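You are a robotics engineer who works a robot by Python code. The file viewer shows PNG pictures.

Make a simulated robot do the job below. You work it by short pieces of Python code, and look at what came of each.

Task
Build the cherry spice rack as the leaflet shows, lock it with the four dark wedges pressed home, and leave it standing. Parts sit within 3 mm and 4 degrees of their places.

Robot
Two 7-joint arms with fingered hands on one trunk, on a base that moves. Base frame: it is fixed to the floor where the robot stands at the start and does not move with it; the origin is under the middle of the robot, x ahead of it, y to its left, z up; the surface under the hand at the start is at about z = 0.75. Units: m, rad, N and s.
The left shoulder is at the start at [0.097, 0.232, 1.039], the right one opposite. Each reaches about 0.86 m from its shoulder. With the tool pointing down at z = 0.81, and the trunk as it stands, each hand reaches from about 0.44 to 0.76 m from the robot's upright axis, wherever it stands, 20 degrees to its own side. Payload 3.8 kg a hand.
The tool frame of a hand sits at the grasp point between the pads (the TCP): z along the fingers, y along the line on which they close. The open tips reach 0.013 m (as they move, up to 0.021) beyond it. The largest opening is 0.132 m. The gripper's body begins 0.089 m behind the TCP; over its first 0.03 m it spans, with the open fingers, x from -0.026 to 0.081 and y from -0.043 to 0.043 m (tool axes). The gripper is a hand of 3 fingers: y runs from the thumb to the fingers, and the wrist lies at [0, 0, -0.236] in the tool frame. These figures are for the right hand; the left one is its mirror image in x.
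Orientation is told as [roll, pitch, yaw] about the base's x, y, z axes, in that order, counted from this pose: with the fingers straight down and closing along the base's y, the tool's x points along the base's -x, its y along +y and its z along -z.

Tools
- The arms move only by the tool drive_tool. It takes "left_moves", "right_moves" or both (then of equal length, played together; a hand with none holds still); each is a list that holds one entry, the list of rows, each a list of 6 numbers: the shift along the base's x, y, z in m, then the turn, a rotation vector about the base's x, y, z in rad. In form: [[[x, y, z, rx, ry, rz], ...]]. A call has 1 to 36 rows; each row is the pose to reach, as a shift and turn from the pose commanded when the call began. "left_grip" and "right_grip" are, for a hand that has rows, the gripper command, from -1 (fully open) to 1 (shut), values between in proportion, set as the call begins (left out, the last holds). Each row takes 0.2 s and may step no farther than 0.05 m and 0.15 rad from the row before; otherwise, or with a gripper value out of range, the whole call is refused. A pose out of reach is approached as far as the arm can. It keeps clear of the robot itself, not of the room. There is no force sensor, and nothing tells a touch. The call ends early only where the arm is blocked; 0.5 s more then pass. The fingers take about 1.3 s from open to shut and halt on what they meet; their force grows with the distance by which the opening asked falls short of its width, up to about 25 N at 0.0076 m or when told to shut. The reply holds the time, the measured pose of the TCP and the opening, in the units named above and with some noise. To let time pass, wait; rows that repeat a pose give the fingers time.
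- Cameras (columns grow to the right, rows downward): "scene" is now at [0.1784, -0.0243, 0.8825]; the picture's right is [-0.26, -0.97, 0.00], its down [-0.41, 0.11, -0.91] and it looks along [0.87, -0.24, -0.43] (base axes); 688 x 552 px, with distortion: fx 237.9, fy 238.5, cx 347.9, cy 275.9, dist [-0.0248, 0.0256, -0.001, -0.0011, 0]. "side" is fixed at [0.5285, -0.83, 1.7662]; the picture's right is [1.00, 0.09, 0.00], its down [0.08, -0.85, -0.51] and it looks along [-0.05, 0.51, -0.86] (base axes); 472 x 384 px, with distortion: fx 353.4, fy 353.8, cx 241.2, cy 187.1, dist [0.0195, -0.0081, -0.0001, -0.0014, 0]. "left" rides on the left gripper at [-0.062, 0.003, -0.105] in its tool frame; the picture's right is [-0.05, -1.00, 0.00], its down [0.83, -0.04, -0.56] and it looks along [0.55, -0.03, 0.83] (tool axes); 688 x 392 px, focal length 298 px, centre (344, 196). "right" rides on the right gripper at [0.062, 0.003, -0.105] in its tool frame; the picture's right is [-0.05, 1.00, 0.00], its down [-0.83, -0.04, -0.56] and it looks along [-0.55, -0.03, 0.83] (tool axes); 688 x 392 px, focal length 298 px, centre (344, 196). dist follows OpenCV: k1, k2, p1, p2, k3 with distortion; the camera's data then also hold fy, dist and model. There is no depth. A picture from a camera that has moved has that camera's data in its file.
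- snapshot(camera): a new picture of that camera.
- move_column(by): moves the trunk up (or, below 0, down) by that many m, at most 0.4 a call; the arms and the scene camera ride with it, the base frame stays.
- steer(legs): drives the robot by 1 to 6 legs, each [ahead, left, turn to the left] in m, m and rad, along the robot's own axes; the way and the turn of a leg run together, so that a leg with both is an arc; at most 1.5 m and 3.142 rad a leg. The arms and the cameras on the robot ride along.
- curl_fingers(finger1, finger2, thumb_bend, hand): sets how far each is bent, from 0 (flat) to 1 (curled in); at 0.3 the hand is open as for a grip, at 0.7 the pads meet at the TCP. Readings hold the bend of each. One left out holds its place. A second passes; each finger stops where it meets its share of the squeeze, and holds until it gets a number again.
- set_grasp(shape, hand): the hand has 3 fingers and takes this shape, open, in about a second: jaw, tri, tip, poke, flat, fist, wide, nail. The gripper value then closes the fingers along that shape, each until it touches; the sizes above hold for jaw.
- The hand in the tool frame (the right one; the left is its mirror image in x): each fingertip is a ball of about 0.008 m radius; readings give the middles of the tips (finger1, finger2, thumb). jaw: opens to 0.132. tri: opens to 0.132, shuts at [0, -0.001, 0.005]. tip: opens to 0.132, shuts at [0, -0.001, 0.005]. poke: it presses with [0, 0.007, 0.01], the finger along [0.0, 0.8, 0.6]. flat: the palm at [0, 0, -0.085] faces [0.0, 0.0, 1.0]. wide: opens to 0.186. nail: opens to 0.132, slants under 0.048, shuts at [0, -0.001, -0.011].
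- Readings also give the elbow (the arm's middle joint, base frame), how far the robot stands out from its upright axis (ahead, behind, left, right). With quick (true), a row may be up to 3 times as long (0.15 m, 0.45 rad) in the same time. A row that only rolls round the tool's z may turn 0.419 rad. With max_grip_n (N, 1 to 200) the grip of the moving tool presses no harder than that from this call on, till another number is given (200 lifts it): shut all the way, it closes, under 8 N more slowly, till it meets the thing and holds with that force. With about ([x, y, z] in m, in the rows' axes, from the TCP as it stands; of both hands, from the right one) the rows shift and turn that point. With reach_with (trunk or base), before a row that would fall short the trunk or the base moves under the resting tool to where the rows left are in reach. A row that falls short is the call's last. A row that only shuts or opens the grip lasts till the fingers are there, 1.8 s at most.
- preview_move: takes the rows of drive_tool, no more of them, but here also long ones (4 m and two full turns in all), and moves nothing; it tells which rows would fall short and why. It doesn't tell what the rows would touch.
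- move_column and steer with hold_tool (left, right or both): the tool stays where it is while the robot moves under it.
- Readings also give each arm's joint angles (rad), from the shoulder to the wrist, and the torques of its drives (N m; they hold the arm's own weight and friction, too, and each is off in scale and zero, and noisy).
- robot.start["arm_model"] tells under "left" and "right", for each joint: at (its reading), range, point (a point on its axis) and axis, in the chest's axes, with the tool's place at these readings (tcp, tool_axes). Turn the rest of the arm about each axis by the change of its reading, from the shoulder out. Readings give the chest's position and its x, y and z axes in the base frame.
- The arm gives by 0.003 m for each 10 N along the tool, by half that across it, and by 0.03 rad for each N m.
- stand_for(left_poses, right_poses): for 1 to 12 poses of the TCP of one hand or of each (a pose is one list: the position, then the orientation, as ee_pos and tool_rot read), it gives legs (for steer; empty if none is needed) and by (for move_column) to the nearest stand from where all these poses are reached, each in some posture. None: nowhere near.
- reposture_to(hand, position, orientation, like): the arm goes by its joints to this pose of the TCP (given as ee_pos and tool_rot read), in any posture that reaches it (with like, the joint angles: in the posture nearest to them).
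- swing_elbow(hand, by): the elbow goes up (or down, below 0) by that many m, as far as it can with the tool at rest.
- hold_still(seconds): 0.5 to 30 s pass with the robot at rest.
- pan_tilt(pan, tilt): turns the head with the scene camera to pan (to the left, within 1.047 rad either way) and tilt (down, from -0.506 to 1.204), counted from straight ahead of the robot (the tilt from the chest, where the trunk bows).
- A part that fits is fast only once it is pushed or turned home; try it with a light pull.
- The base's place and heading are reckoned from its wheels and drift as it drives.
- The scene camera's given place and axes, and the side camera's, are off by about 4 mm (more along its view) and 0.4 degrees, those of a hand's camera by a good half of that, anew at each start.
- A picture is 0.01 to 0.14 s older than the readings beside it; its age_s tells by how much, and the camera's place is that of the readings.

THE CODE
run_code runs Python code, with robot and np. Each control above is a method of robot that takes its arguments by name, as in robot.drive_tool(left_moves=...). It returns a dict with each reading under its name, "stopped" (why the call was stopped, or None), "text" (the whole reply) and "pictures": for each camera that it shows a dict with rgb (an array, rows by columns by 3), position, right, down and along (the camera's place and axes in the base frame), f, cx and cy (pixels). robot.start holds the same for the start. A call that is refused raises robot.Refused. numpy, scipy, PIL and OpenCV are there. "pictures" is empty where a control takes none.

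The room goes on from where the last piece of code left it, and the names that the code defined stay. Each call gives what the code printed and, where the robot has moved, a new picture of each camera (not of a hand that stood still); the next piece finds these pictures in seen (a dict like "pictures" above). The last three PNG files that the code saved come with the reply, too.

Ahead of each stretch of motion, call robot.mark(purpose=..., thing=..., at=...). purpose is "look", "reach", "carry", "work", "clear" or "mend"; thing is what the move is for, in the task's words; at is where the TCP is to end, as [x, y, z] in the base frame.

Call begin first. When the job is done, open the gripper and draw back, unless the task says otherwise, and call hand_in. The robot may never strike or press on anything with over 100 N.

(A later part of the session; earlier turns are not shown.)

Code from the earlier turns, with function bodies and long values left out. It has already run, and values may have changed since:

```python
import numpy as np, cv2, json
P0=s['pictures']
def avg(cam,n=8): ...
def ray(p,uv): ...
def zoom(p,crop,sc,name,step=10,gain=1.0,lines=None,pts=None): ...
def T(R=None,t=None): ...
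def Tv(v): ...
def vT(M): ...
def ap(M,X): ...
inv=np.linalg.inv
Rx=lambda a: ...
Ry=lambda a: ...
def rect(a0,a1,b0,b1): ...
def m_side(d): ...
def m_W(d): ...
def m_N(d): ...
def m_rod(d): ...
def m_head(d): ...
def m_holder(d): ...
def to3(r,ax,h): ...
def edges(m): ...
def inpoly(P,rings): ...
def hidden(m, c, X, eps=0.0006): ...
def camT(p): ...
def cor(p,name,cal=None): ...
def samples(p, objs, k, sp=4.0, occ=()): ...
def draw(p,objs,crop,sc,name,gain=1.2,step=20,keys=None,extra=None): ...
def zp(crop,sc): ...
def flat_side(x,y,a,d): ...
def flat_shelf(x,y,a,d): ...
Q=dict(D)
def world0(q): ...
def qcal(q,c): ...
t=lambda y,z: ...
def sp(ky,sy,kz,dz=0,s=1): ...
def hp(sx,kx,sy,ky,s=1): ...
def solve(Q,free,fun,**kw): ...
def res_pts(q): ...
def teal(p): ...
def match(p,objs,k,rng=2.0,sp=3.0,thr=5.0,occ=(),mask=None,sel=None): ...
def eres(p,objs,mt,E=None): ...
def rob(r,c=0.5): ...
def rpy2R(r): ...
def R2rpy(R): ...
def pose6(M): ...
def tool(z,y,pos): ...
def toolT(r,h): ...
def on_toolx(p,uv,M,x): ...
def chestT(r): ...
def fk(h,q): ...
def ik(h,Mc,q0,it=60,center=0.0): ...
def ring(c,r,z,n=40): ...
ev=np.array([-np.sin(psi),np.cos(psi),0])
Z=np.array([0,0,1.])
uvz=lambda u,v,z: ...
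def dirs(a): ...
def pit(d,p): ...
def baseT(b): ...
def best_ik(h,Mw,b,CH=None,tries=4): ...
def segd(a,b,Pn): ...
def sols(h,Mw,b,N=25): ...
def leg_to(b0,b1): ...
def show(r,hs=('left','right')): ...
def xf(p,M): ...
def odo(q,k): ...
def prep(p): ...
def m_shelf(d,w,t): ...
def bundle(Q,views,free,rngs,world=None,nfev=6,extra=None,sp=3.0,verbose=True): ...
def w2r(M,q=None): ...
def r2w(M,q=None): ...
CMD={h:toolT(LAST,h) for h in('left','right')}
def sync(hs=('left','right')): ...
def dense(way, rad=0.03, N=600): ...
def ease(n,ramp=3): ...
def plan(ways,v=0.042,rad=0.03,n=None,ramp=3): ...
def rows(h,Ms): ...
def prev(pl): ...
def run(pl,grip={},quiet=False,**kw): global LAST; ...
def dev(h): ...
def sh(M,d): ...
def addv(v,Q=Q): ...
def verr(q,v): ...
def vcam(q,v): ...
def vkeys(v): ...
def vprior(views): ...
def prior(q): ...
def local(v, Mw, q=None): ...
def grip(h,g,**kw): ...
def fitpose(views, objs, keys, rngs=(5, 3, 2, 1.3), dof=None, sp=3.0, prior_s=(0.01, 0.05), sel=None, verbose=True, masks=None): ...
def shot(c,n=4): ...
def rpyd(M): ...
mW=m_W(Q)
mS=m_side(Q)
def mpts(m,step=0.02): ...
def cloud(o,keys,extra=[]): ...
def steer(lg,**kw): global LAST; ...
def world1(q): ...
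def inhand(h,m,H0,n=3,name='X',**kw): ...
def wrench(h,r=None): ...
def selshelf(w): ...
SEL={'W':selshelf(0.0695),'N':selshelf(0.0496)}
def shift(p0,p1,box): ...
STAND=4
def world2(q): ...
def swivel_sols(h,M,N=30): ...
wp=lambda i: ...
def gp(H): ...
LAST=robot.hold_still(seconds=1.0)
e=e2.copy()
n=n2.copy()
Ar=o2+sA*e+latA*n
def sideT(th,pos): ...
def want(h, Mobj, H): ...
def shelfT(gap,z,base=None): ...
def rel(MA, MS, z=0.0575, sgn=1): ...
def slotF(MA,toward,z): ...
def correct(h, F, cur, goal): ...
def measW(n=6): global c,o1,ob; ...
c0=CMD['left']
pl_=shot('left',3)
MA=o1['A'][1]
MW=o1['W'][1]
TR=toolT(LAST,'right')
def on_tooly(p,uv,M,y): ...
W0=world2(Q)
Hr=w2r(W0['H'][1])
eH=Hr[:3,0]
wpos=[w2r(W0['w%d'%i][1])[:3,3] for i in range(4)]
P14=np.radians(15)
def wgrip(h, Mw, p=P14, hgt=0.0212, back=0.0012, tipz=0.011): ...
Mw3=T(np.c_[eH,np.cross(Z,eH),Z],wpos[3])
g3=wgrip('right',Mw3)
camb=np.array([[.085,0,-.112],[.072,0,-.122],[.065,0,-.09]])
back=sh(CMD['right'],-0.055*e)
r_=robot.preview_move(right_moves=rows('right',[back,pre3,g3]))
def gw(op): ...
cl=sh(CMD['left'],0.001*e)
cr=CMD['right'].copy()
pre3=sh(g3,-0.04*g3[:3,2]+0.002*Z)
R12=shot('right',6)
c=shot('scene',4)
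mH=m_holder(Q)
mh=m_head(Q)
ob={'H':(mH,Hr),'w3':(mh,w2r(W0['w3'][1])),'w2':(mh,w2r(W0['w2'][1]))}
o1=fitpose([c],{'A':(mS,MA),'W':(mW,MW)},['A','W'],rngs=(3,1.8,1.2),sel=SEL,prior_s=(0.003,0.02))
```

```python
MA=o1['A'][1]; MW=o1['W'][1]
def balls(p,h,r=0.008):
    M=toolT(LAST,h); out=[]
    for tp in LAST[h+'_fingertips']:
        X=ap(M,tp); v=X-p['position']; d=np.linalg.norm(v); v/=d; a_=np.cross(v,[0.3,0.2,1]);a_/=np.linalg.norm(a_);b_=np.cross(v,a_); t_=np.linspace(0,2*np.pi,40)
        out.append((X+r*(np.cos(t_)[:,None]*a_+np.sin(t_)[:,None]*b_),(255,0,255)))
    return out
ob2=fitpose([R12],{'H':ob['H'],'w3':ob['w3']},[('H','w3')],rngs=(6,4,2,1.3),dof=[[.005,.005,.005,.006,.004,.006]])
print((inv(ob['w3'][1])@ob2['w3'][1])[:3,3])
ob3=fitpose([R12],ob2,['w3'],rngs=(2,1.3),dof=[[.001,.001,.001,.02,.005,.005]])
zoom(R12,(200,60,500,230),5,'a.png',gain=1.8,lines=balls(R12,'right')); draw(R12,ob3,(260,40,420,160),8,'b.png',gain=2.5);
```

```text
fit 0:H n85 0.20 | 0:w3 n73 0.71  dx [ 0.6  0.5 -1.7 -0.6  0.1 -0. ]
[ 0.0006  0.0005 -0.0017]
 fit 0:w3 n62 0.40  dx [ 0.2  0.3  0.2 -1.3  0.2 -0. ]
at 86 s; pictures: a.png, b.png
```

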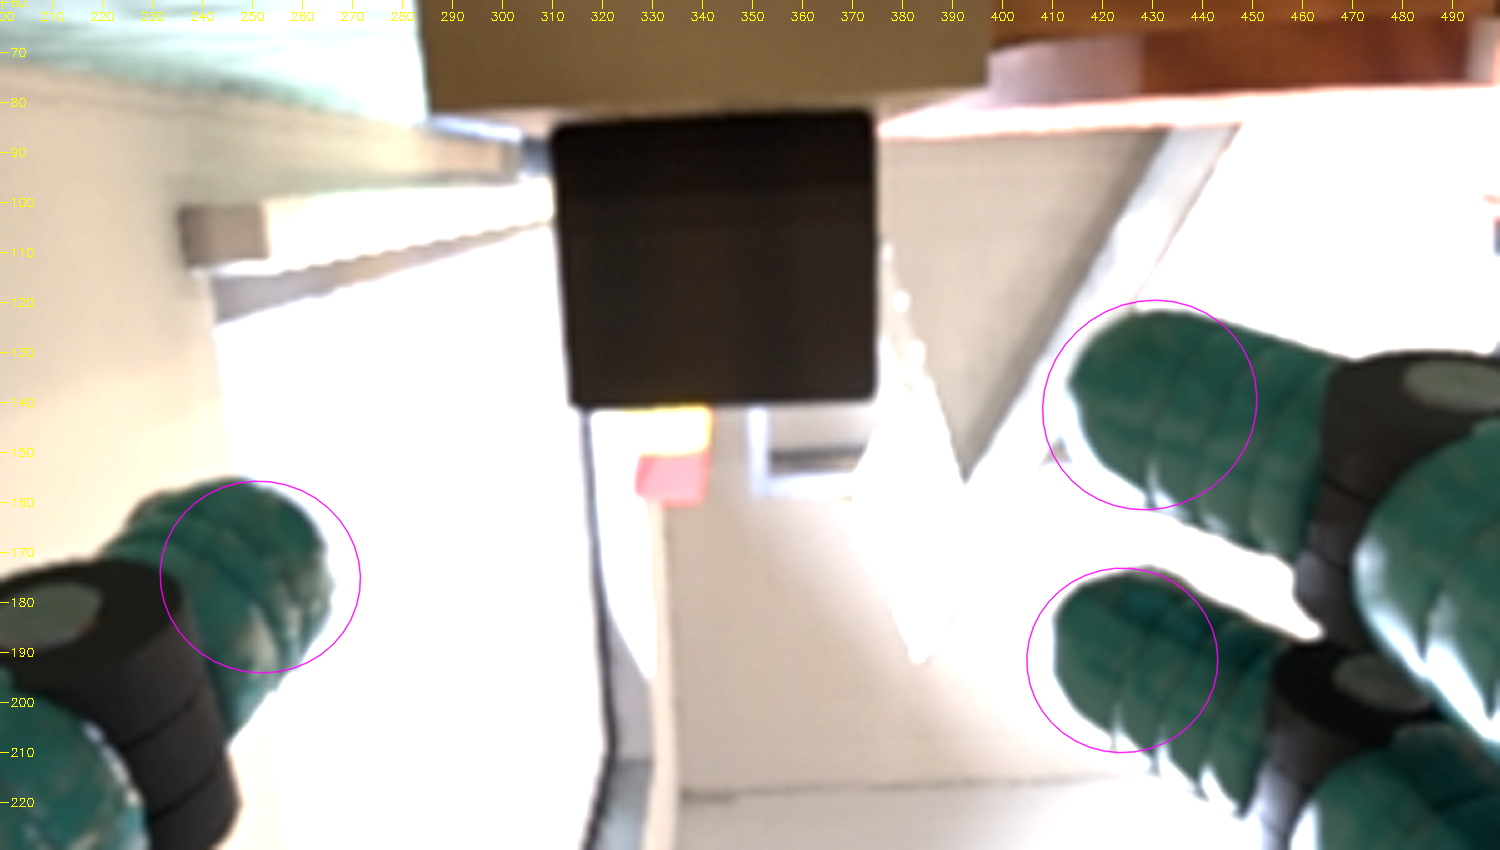

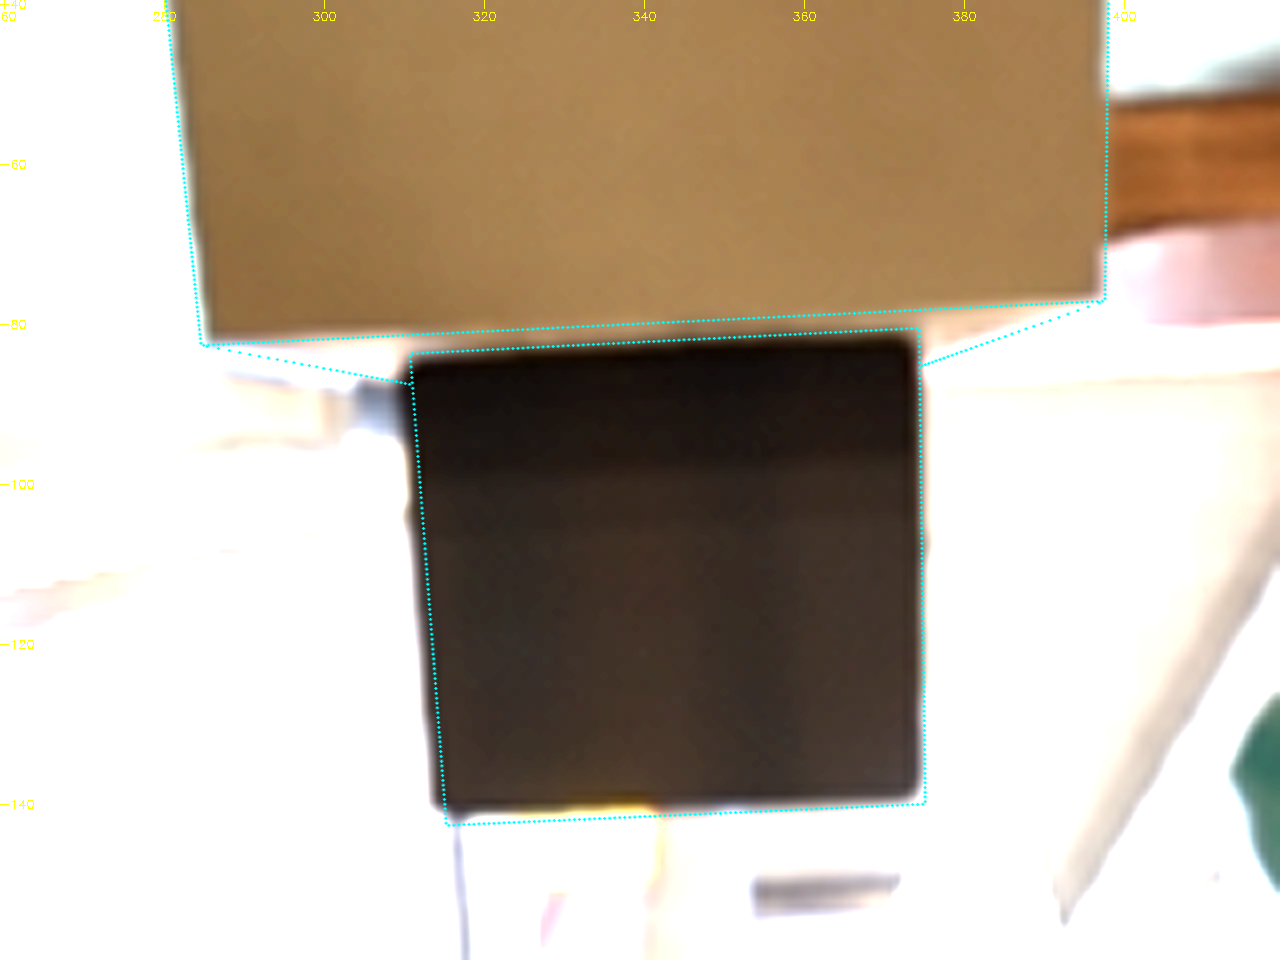

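```python
Mw3=T(np.c_[eH,np.cross(Z,eH),Z],ob2['w3'][1][:3,3]); g3=wgrip('right',Mw3,tipz=0.0052,hgt=0.0212,back=0.001)
run(plan({'right':[want('right',g3,np.eye(4))]},n=4))
R13=shot('right',4)
ob4=fitpose([R13],ob2,[('w3','H')],rngs=(6,4,2,1.3),dof=[[.002,.005,.005,.006,.004,.006]])
def tips_in(h,M): return np.round(ap(inv(M)@toolT(LAST,h),np.array(LAST[h+'_fingertips']))*1000,1)
print(tips_in('right',ob4['w3'][1]))
draw(R13,ob4,(200,60,500,230),5,'a.png',gain=2.0);
```

```text
t 88.2 stopped None base [-0.1502, -0.4198, 0.025] chest [-0.0983, -0.416, 1.0189]
  right [0.5249, -0.5649, 0.8143] [0.015, -1.308, 1.395] w 0.0502 q [1.365, 0.962, -0.616, 1.004, -0.719, 1.185, 0.084] elb [0.1938, -0.8359, 0.8963]
  off right [-0.4 -0.8 -0.1 -1.  -0.6  0.7]
 fit 0:w3 n53 0.63 | 0:H n132 0.18  dx [-1.4 -1.   0.3  1.3  0.8  0. ]
[[ -4.4  33.8  10. ]
 [  2.5  33.9  33.9]
 [ -1.3 -33.3  21.7]]
at 88 s; pictures: scene, right, side, a.png
```

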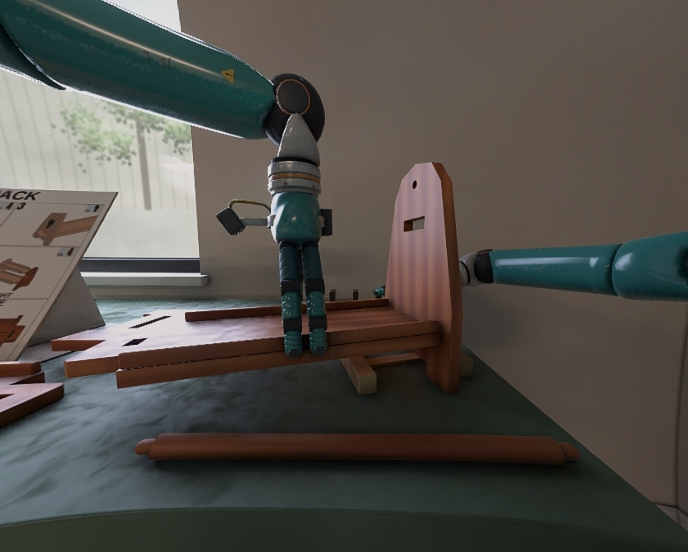

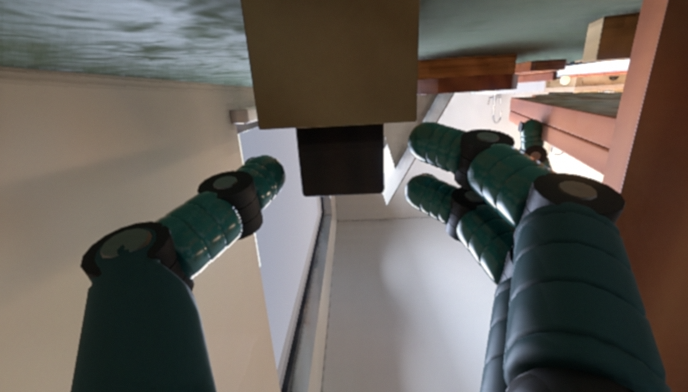

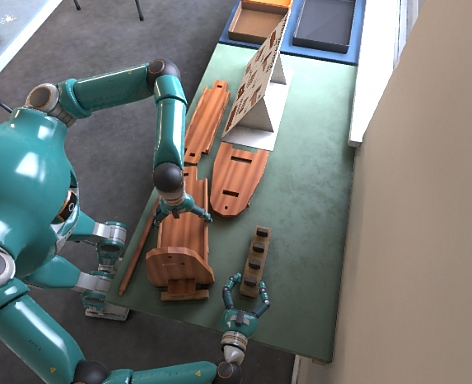

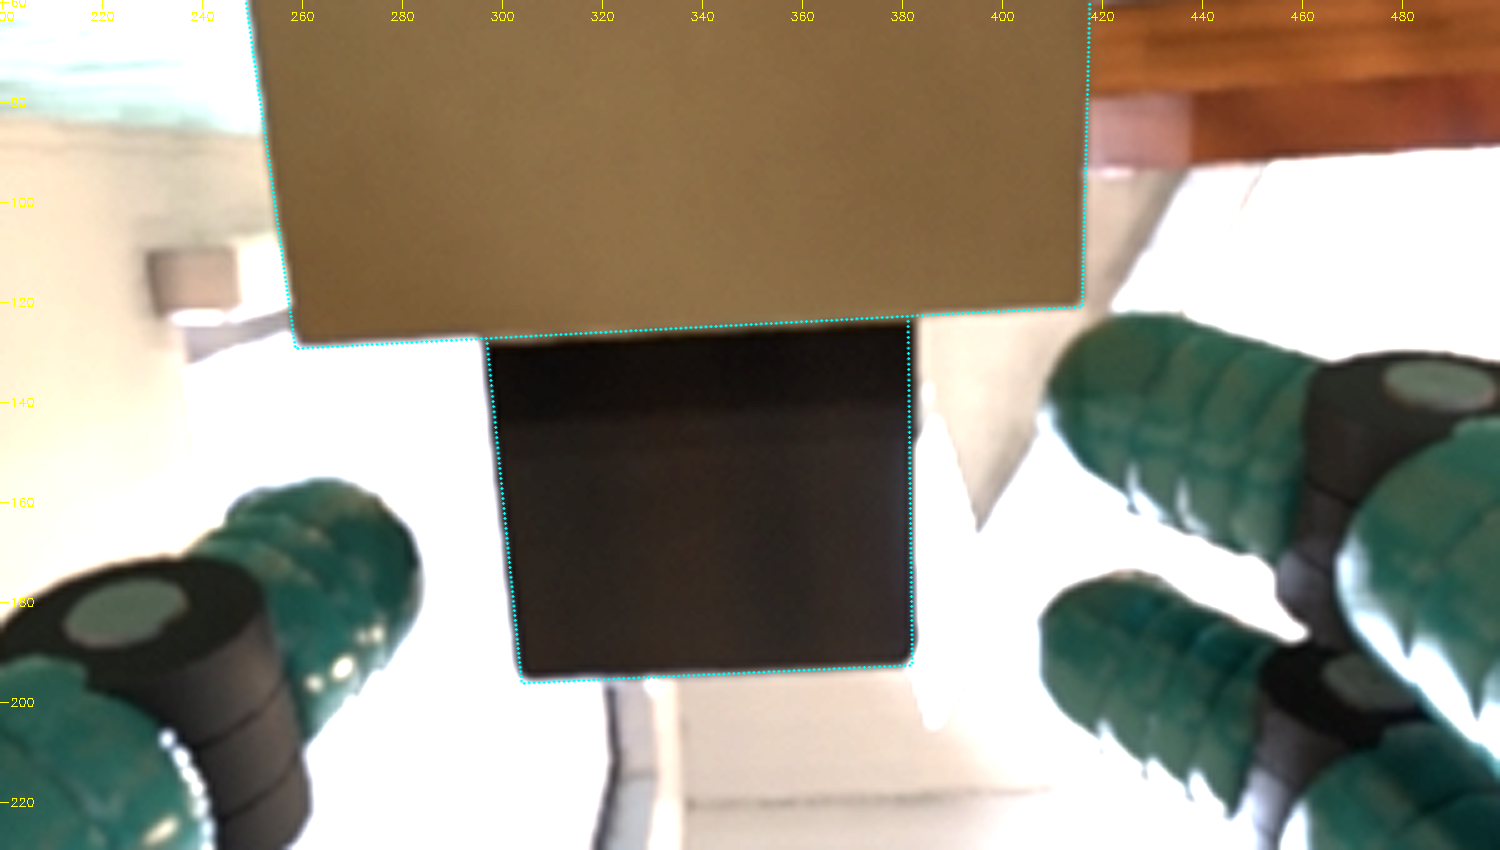

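```python
g=sh(CMD['right'],-0.0013*Z+0.0007*eH)
run({'right':[g]})
grip('right',1.0,max_grip_n=12)
R14=shot('right',4)
ob5=fitpose([R14],ob4,['H','w3'],rngs=(6,4,2,1.3),dof=[[.002,.005,.005,.004,.004,.004],[.002,.003,.002,.1,.02,.02]])
print(tips_in('right',ob5['w3'][1]),(inv(ob5['H'][1])@ob5['w3'][1])[:3,3])
draw(R14,ob5,(200,60,500,230),5,'a.png',gain=2.0);
```

```text
t 88.7 stopped None base [-0.1502, -0.4198, 0.025] chest [-0.0983, -0.416, 1.0188]
  right [0.5251, -0.5659, 0.8126] [0.015, -1.308, 1.395] w 0.0502 q [1.363, 0.96, -0.616, 1.0, -0.719, 1.187, 0.08] elb [0.1928, -0.8323, 0.8972]
  off right [-0.3 -2.5 -0.5 -1.  -0.6  0.7]
t 90.0 stopped None base [-0.1502, -0.4198, 0.025] chest [-0.0983, -0.416, 1.0189]
  right [0.5251, -0.5659, 0.8126] [0.017, -1.308, 1.392] w 0.0303 q [1.363, 0.96, -0.616, 1.0, -0.719, 1.187, 0.08] elb [0.1928, -0.8323, 0.8972]
  off right [-0.3 -2.5 -0.5 -0.9 -0.1 -0.4]
  tips [[0.0118, 0.0232, 0.0045], [-0.0115, 0.0227, 0.0044], [-0.0001, -0.0237, 0.0041]] [0.61, 0.61, 0.61]
 fit 0:H n136 0.17 | 0:w3 n52 0.22  dx [ 0.2  1.8  0.4 -0.2  0.1 -0.1 -0.4  2.  -0.1 -9.1 -0.3  0.6]
[[ -4.9  21.8   9.1]
 [  1.   21.   31.6]
 [ -2.3 -25.3  20.1]] [-0.0756  0.0002  0.0414]
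at 90 s; pictures: scene, right, side, a.png
```

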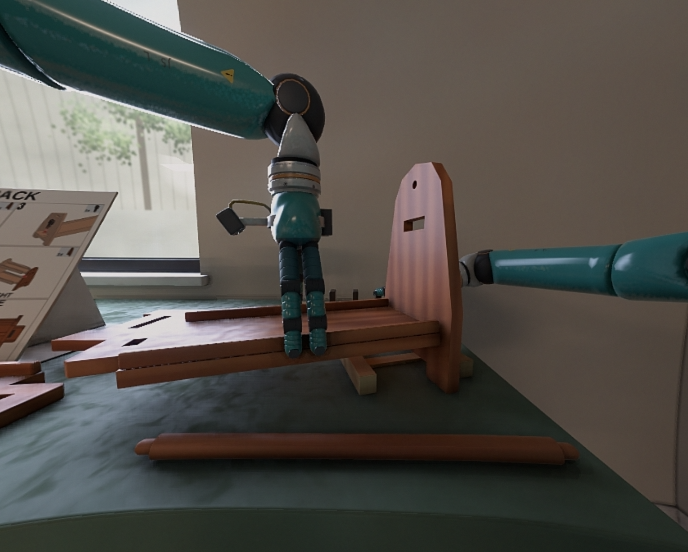

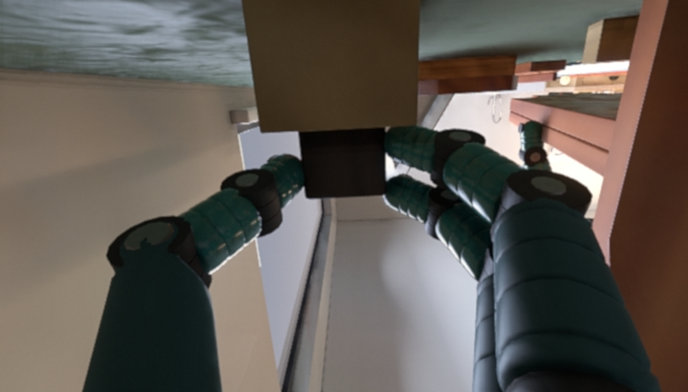

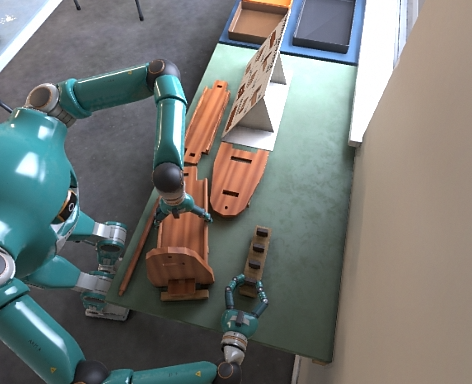

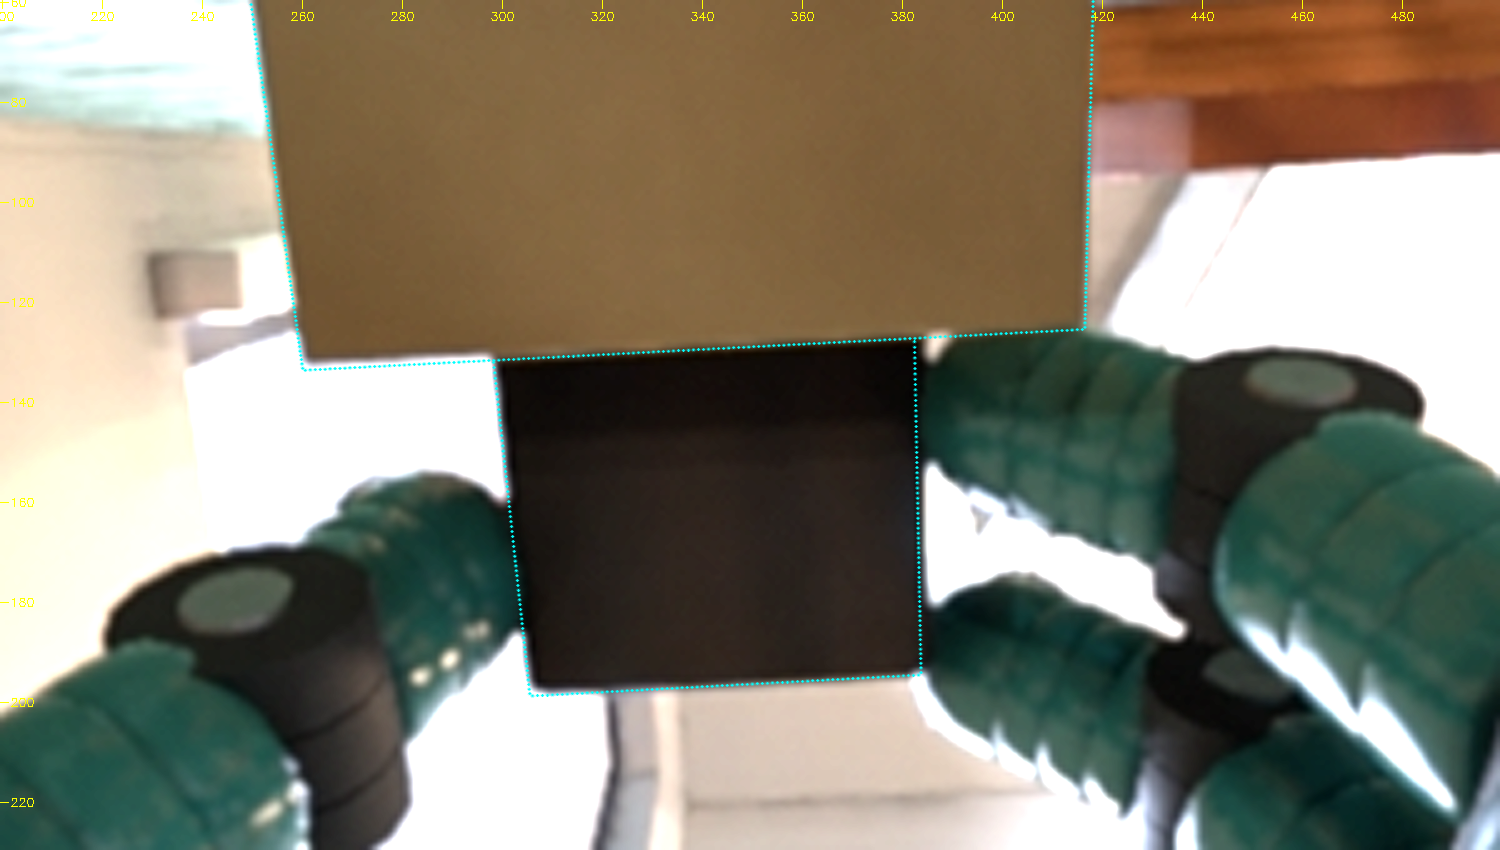

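```python
for i in range(3):
    p=robot.snapshot(camera='right')['pictures']['right']; print(vT(inv(toolT(LAST,'right'))@camT(p)),p['position'])
print(R14['raw']['position'],R13['raw']['position'])
print(vT(inv(toolT(robot.start,'right'))@camT(P0['right'])),vT(inv(toolT(robot.start,'left'))@camT(P0['left'])))
robot.mark(purpose="carry",thing="first wedge",at=list(map(float,Ar-0.02*e+0.11*Z)))
run(plan({'right':[sh(CMD['right'],0.052*Z)]},v=0.012))
R15=shot('right',5); zoom(R15,(200,0,500,230),5,'a.png',gain=2.5);
```

```text
[ 0.0617  0.0053 -0.1042 -0.4547 -0.4751  1.5706] [ 0.5009 -0.6801  0.7801]
[ 0.0617  0.0053 -0.1042 -0.4547 -0.4751  1.5706] [ 0.5009 -0.6801  0.7801]
[ 0.0617  0.0053 -0.1042 -0.4547 -0.4751  1.5706] [ 0.5009 -0.6801  0.7801]
[ 0.5009 -0.6801  0.7801] [ 0.5024 -0.6804  0.781 ]
[ 0.0619  0.0029 -0.1047 -0.4537 -0.4775  1.5714] [-0.0618  0.0043 -0.1044 -0.4495  0.4799 -1.5699]
t 92.1 stopped None base [-0.1502, -0.4198, 0.025] chest [-0.0982, -0.416, 1.0188]
  right [0.525, -0.5642, 0.8664] [0.014, -1.311, 1.394] w 0.0299 q [1.414, 1.026, -0.609, 1.084, -0.716, 1.175, 0.194] elb [0.1936, -0.8438, 0.9185]
  off right [-0.4 -0.8  1.3  1.9 -1.4 -1.3]
at 92 s; pictures: scene, right, side, a.png
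```

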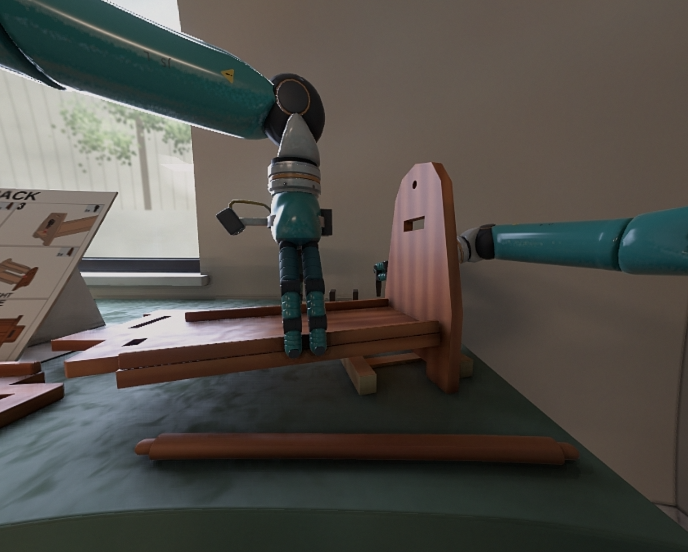

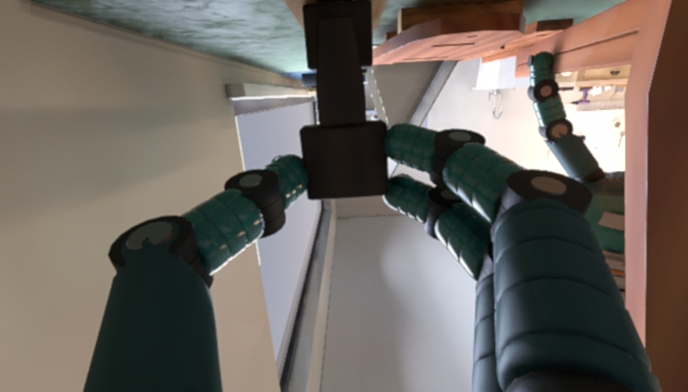

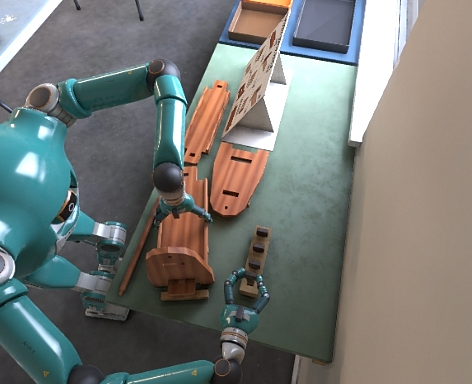

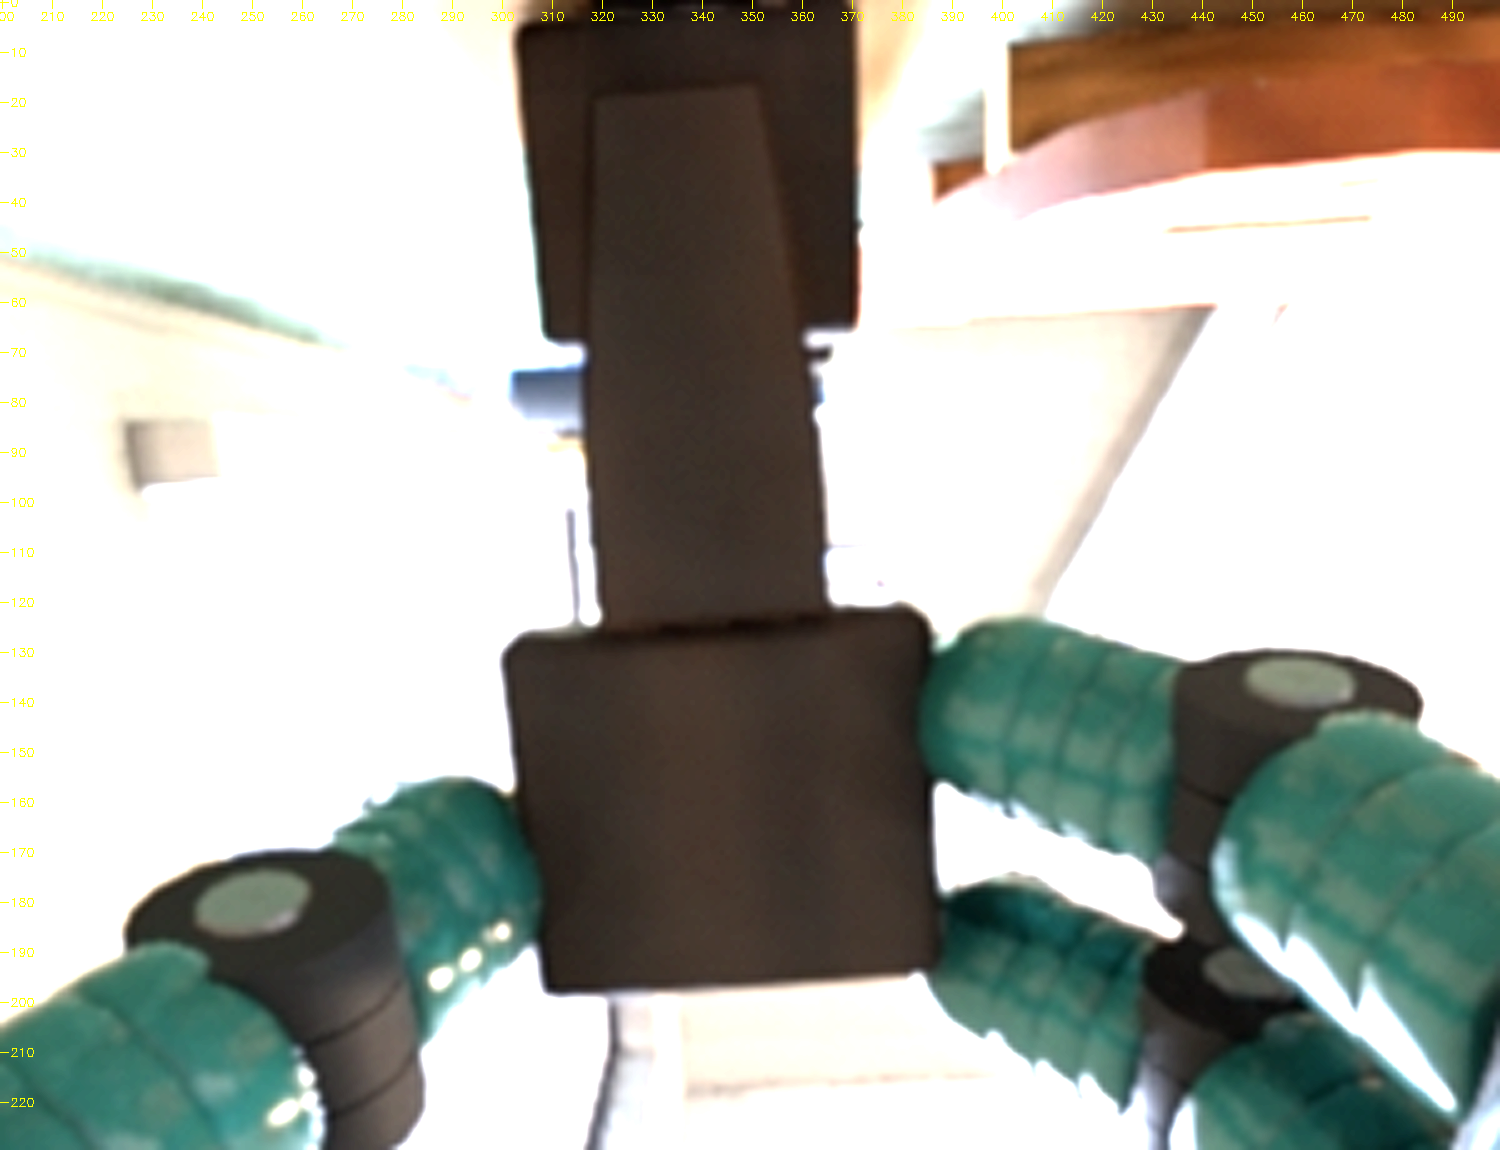

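```python
def mnt(sg):
    R=np.array([[-0.0524,sg*0.9986,0.0],[sg*-0.8301,-0.0436,-0.5559],[sg*-0.5551,-0.0291,0.8312]]); R[0,0]=-0.0524
    u,_,vt=np.linalg.svd(R); return T((u@vt).T,[sg*0.062,0.0033,-0.1047])
MOUNT={'right':mnt(1),'left':mnt(-1)}
print(vT(MOUNT['right']),vT(MOUNT['left']))
def shot(c,n=4):
    p=prep(avg(c,n))
    if c in MOUNT:
        Tc=camT(p)@inv(MOUNT[c]); Tt=toolT(LAST,c); p=xf(p,Tt@inv(Tc))
    q=cor(p,c,qcal(Q,c))
    if c=='side': q=xf(q,inv(odo(Q,STAND)))
    q['raw']=p; return q
R15=shot('right',6); c=shot('scene',16)
zoom(c,(365,255,400,305),24,'a.png',gain=2.5,step=5)
f15=zp((200,0),5); TR=toolT(LAST,'right')
Hw=inv(wgrip('right',np.eye(4),tipz=0.0052,hgt=0.0205,back=0.0018))
Mw=TR@Hw
def on_plane(p,uv,M,x):
    o=ap(inv(M),p['position']); v=ray(p,uv)@M[:3,:3]; t=(x-o[0])/v[:,0]; return np.round((o+v*t[:,None])*1000,1)
print(on_plane(R15,[f15(*q) for q in [(502,640),(930,608),(942,970),(545,995)]],Mw,-0.0055))
print(on_plane(R15,[f15(*q) for q in [(601,628),(828,612),(583,400),(812,390)]],Mw,-0.005),on_plane(R15,[f15(*q) for q in [(594,95),(756,85)]],Mw,-0.003))
```

```text
[ 0.062   0.0033 -0.1047 -0.4527 -0.477   1.5715] [-0.062   0.0033 -0.1047 -0.4527  0.477  -1.5715]
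[[ -5.5 -16.3   1.7]
 [ -5.5  16.5   0.9]
 [ -5.5  17.4  30. ]
 [ -5.5 -15.6  30.7]]
[[ -5.   -8.7   1.2]
 [ -5.    8.8   0.8]
 [ -5.   -8.8 -15.2]
 [ -5.    8.1 -15.1]] [[ -3.   -6.6 -35.3]
 [ -3.    4.8 -35.3]]
at 92 s; pictures: a.png
```

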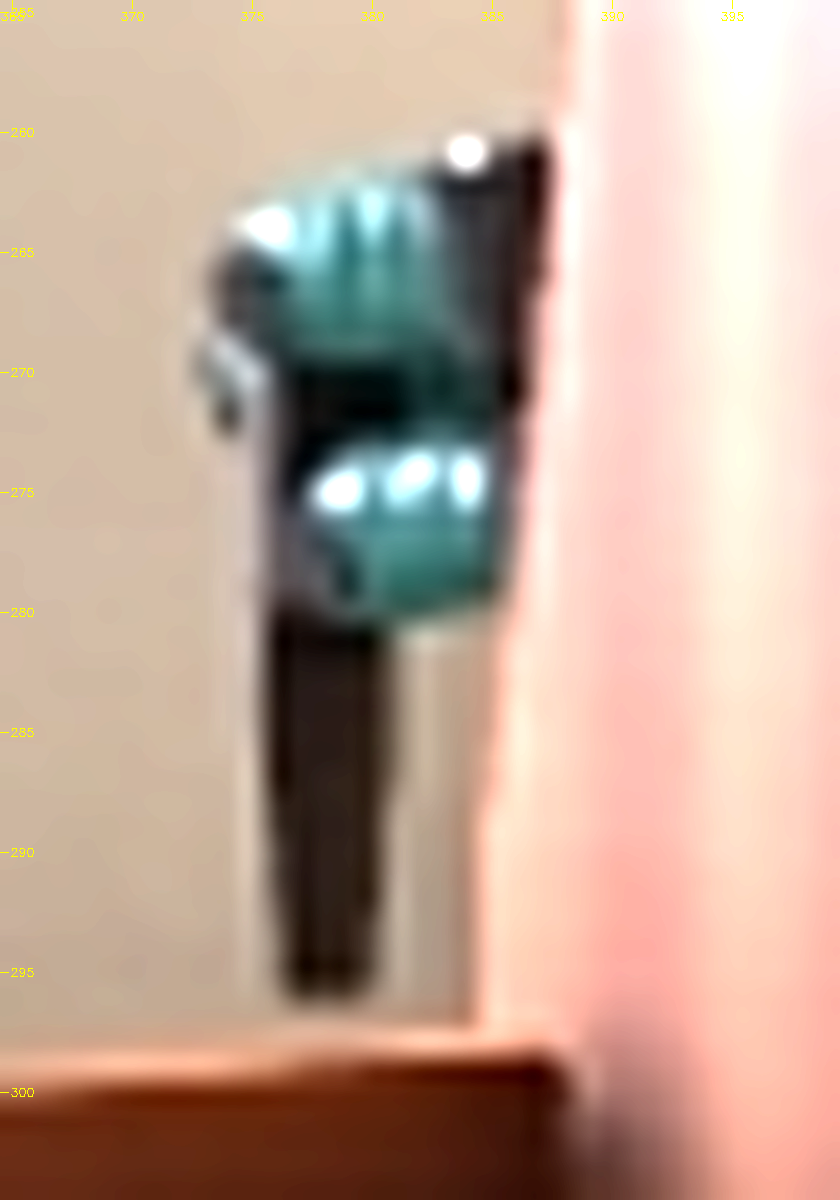

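```python
def m_wedge(ww=.0163,wh=.029,t=.0055):
    return [([rect(-ww,ww,0,wh)],0,-t,t,False),([np.array([[-.0088,0],[-.0088,-.016],[-.0058,-.0365],[.0058,-.0365],[.0088,-.016],[.0088,0]])],0,-.0045,.0045,False)]
mK=m_wedge()
o=fitpose([R15],{'K':(mK,Mw@T(Rx(-0.02),[0,0.0003,0.0012]))},['K'],rngs=(3,2,1.3),dof=[[.001,.003,.003,.05,.01,.01]]); HK=inv(TR)@o['K'][1]; print(tips_in('right',o['K'][1]))
draw(R15,o,(260,0,430,220),5,'a.png',gain=2.5)
o1=fitpose([c],{'A':(mS,MA),'W':(mW,MW)},['A','W'],rngs=(2,1.2),sel=SEL,prior_s=(0.003,0.02)); MA=o1['A'][1]; MW=o1['W'][1]; print(rel(MA,MW))
def holeF(MSide,MShelf,end,z):
    # frame at the top of the wedge hole: x toward the side's face, z along the side's up
    s_=np.sign((MSide[:3,3]-MShelf[:3,3])@MShelf[:3,0]); pos=ap(MShelf,[s_*(0.15+0.0217),0,0.0075])
    d=-s_*MShelf[:3,0]; up=MSide[:3,2]; d=d-up*(d@up); d/=np.linalg.norm(d); return T(np.c_[d,np.cross(up,d),up],pos)
def wedge_at(F,depth,out=0.0,tilt=0.056):
    # tip 'depth' under the hole's top (below 0: above), head leaning away from the side
    R=Ry(-tilt); return F@T(R,R@[0,0,0.0365-depth]+np.array([-out,0,0]))
FH=holeF(MA,MW,-1,0.0575); print(FH, 'hole to face',(inv(MA)@FH)[:3,3])
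Hpre=wedge_at(FH,-0.007,out=0.003)@inv(HK)
w1=sh(CMD['right'],0.022*Z-0.02*eH); w2=sh(Hpre,-0.025*e+0.04*n+0.006*Z)
pl=plan({'right':[w1,w2,want('right',Hpre,np.eye(4))]},v=0.03,rad=0.02); prev(pl)
```

```text
fit 0:K n137 0.43  dx [-0.5 -0.3  0.3  3.  -0.4 -0.1]
[[ -5.   23.1   8.2]
 [  0.9  22.2  30.7]
 [ -1.9 -23.2  19.1]]
 fit 0:A n257 0.18 | 0:W n543 0.29  dx [-0.1  0.2  0.1 -0.9  0.7  0.5 -0.  -0.  -0.1  0.2  0.4 -0.3]
[-54.7   0.4   0.4   9.7  23.9   2.2]
[[-0.1425 -0.9898  0.0033  0.3409]
 [ 0.9897 -0.1425 -0.0142 -0.5762]
 [ 0.0146  0.0012  0.9999  0.8154]
 [ 0.      0.      0.      1.    ]] hole to face [ 0.0138 -0.0004  0.0646]
11 rows: every row is in reach
right fingertips at the last pose, as now bent (base frame): [[0.32, -0.59, 0.865], [0.32, -0.585, 0.889], [0.366, -0.582, 0.876]]
at 92 s; pictures: scene, side, a.png
```

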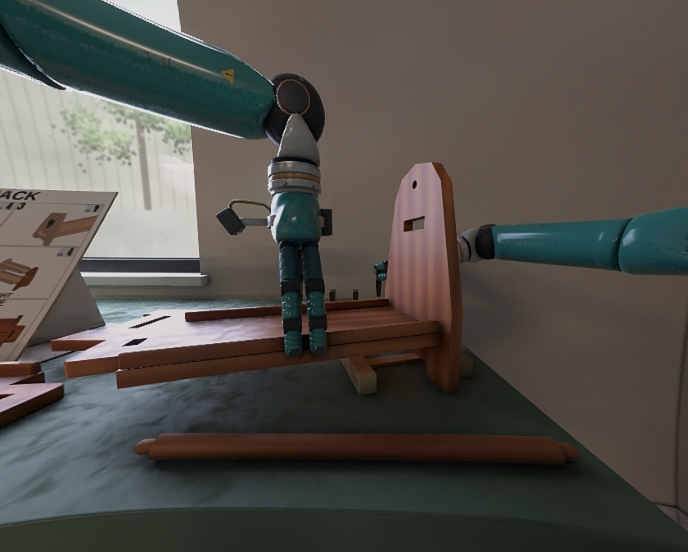

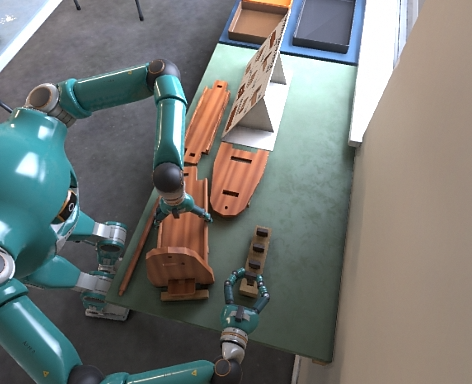

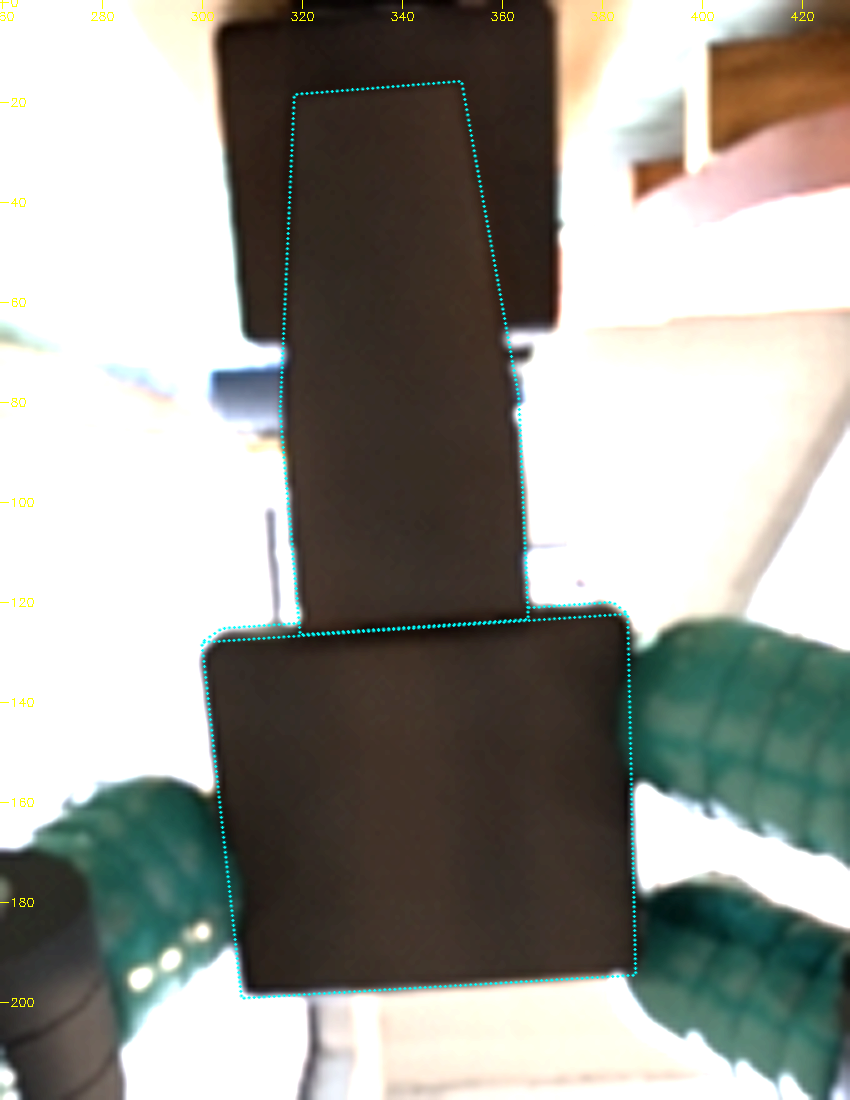

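```python
run(pl)
R16=shot('right',5); c=shot('scene',5); TR=toolT(LAST,'right')
o1=fitpose([c],{'A':(mS,MA),'W':(mW,MW)},['A','W'],rngs=(2,1.2),sel=SEL,prior_s=(0.003,0.02)); MA=o1['A'][1]; MW=o1['W'][1]; print(rel(MA,MW))
ob={'A':(mS,MA),'W':(mW,MW),'K':(mK,TR@HK)}
o=fitpose([R16],ob,[('A','W'),'K'],rngs=(6,4,2,1.3),dof=[[.004,.004,.004,.005,.005,.005],[.0007,.002,.002,.03,.01,.01]])
FH=holeF(o['A'][1],o['W'][1],-1,0); print('tip in hole frame',ap(inv(FH)@o['K'][1],[0,0,-.0365])*1000,rpyd(inv(FH)@o['K'][1]))
draw(R16,o,(0,0,688,392),2.2,'a.png',gain=2.2);
```

```text
t 94.7 stopped None base [-0.1502, -0.4198, 0.025] chest [-0.0986, -0.4161, 1.0211]
  right [0.3429, -0.5898, 0.8779] [0.107, -1.38, 1.611] w 0.0299 q [1.002, 1.302, -0.431, 1.616, -0.466, 1.264, 0.099] elb [0.0958, -0.9266, 0.9239]
  off right [-0.7 -0.7  0.6  3.8  1.7 -0.5]
 fit 0:A n257 0.17 | 0:W n541 0.27  dx [ 0.1 -0.   0.  -0.5 -0.2  0.3 -0.1  0.2 -0.2  0.7  1.8 -0.6]
[-54.8   0.7   0.6   9.9  25.5   1.2]
 fit 0:A n408 0.15 | 0:W n1 0.35 | 0:K n125 0.31  dx [-1.1 -1.7 -1.6 -0.3 -0.5  0.9 -0.  -0.3 -0.5 -3.8  0.   0. ]
tip in hole frame [-4.2517 -1.9076  7.2219] [-0.14 -3.35  0.03]
at 95 s; pictures: scene, right, side, a.png
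```

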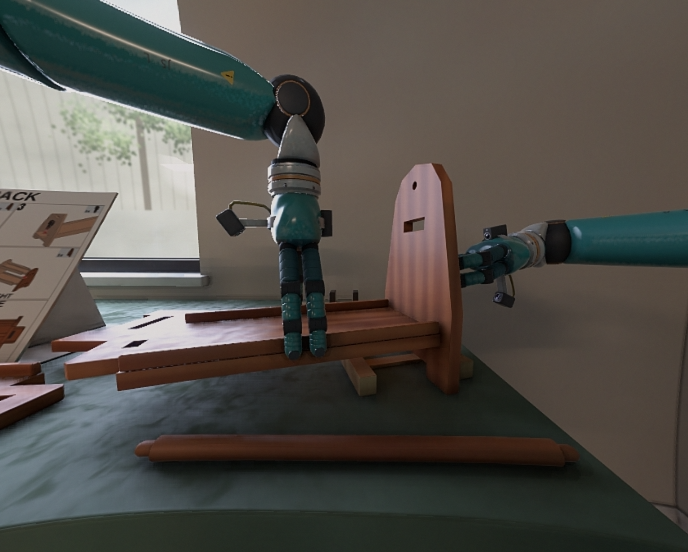

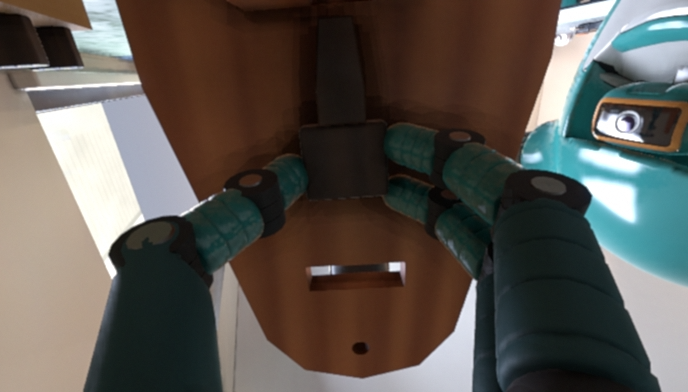

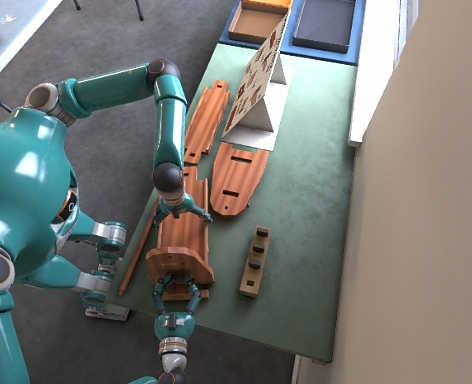

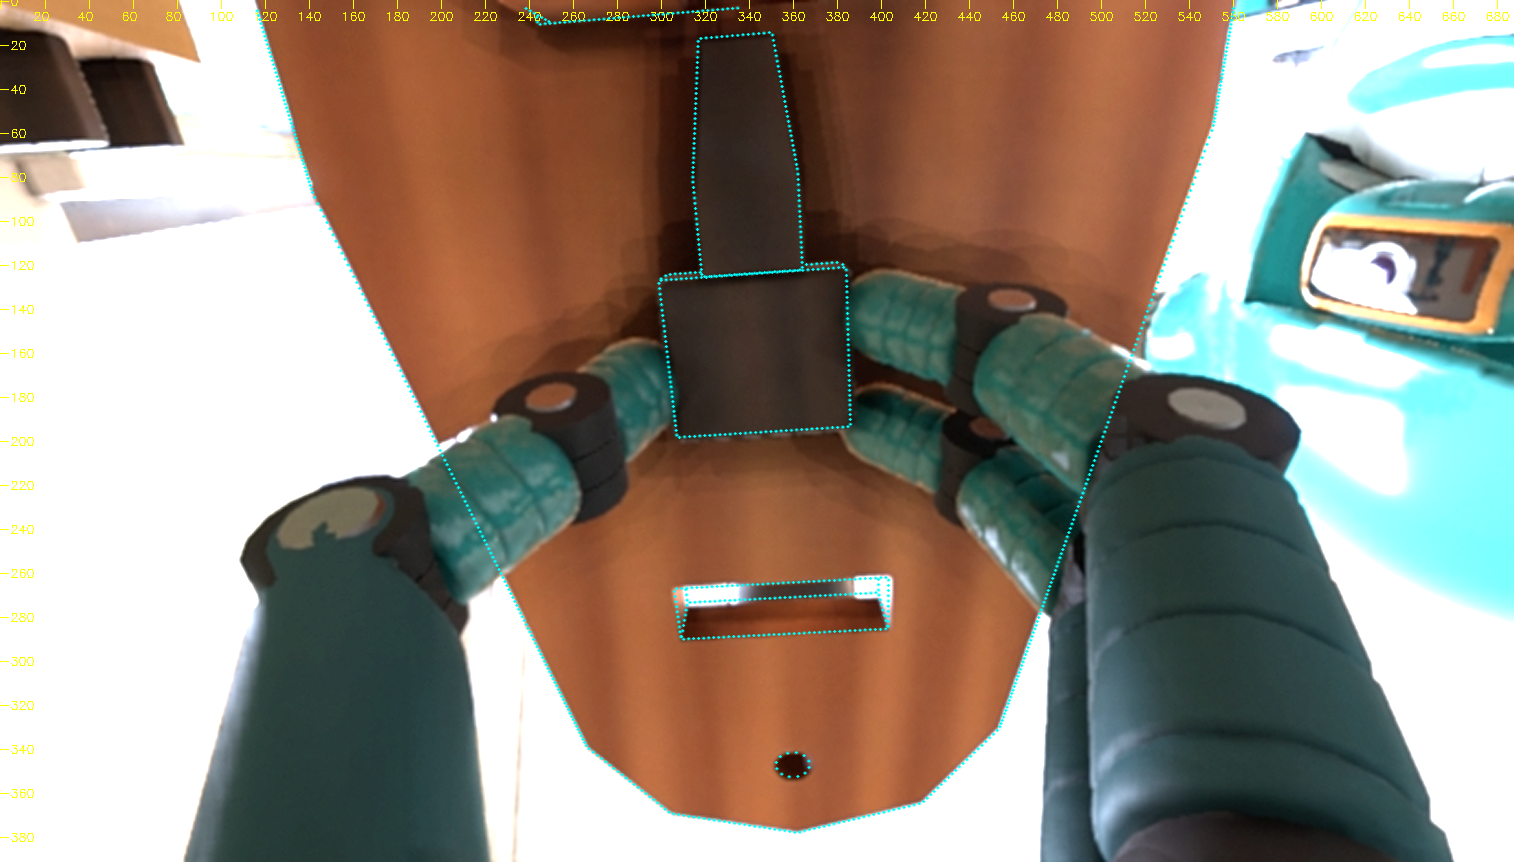

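```python
HK=inv(TR)@o['K'][1]; obR=o
robot.mark(purpose="work",thing="first wedge",at=list(map(float,(wedge_at(FH,0.017)@inv(HK))[:3,3])))
t1=want('right',wedge_at(FH,-0.004),HK); t2=want('right',wedge_at(FH,0.010),HK)
run({'right':[T(t1[:3,:3],(t1[:3,3]+CMD['right'][:3,3])/2+0.001*Z),t1]+[T(t2[:3,:3],t1[:3,3]+(t2[:3,3]-t1[:3,3])*f_) for f_ in(0.25,0.65,1.0)]})
def meas_wedge(h,obs,side='A',shelf='W',n=4,rngs=(6,4,2,1.3)):
    p=shot(h,n); ob=dict(obs); ob['K']=(mK,toolT(LAST,h)@HK)
    o=fitpose([p],ob,[(side,shelf),'K'],rngs=rngs,dof=[[.004,.004,.004,.005,.005,.005],[.0007,.002,.002,.03,.02,.01]])
    F=holeF(o[side][1],o[shelf][1],-1,0); print('tip in hole frame',(ap(inv(F)@o['K'][1],[0,0,-.0365])*1000).round(1),rpyd(inv(F)@o['K'][1]),'in-hand change',(vT(inv(ob['K'][1])@o['K'][1])*1000).round(1))
    return p,o,F
p,o,FH=meas_wedge('right',{k:obR[k] for k in 'AW'}); draw(p,o,(170,0,520,230),4.3,'a.png',gain=2.5);
```

```text
t 96.2 stopped None base [-0.1502, -0.4198, 0.025] chest [-0.0986, -0.416, 1.0211]
  right [0.3423, -0.5859, 0.8605] [0.113, -1.371, 1.604] w 0.0289 q [0.99, 1.281, -0.449, 1.614, -0.49, 1.251, 0.08] elb [0.0987, -0.9243, 0.9175]
  off right [ 1.2 -1.7  0.3 -2.4  0.4 -1.2]
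 fit 0:A n395 0.25 | 0:W n75 0.65 | 0:K n102 0.32  dx [  1.7   2.2   0.    0.4 -16.8   0.7  -0.   -0.1  -0.1   3.2  -0.3   0. ]
tip in hole frame [ -0.3   0.4 -10.7] [ 0.19 -3.83 -0.08] in-hand change [-0.  -0.1 -0.1  3.2 -0.3  0. ]
at 96 s; pictures: scene, right, side, a.png
```

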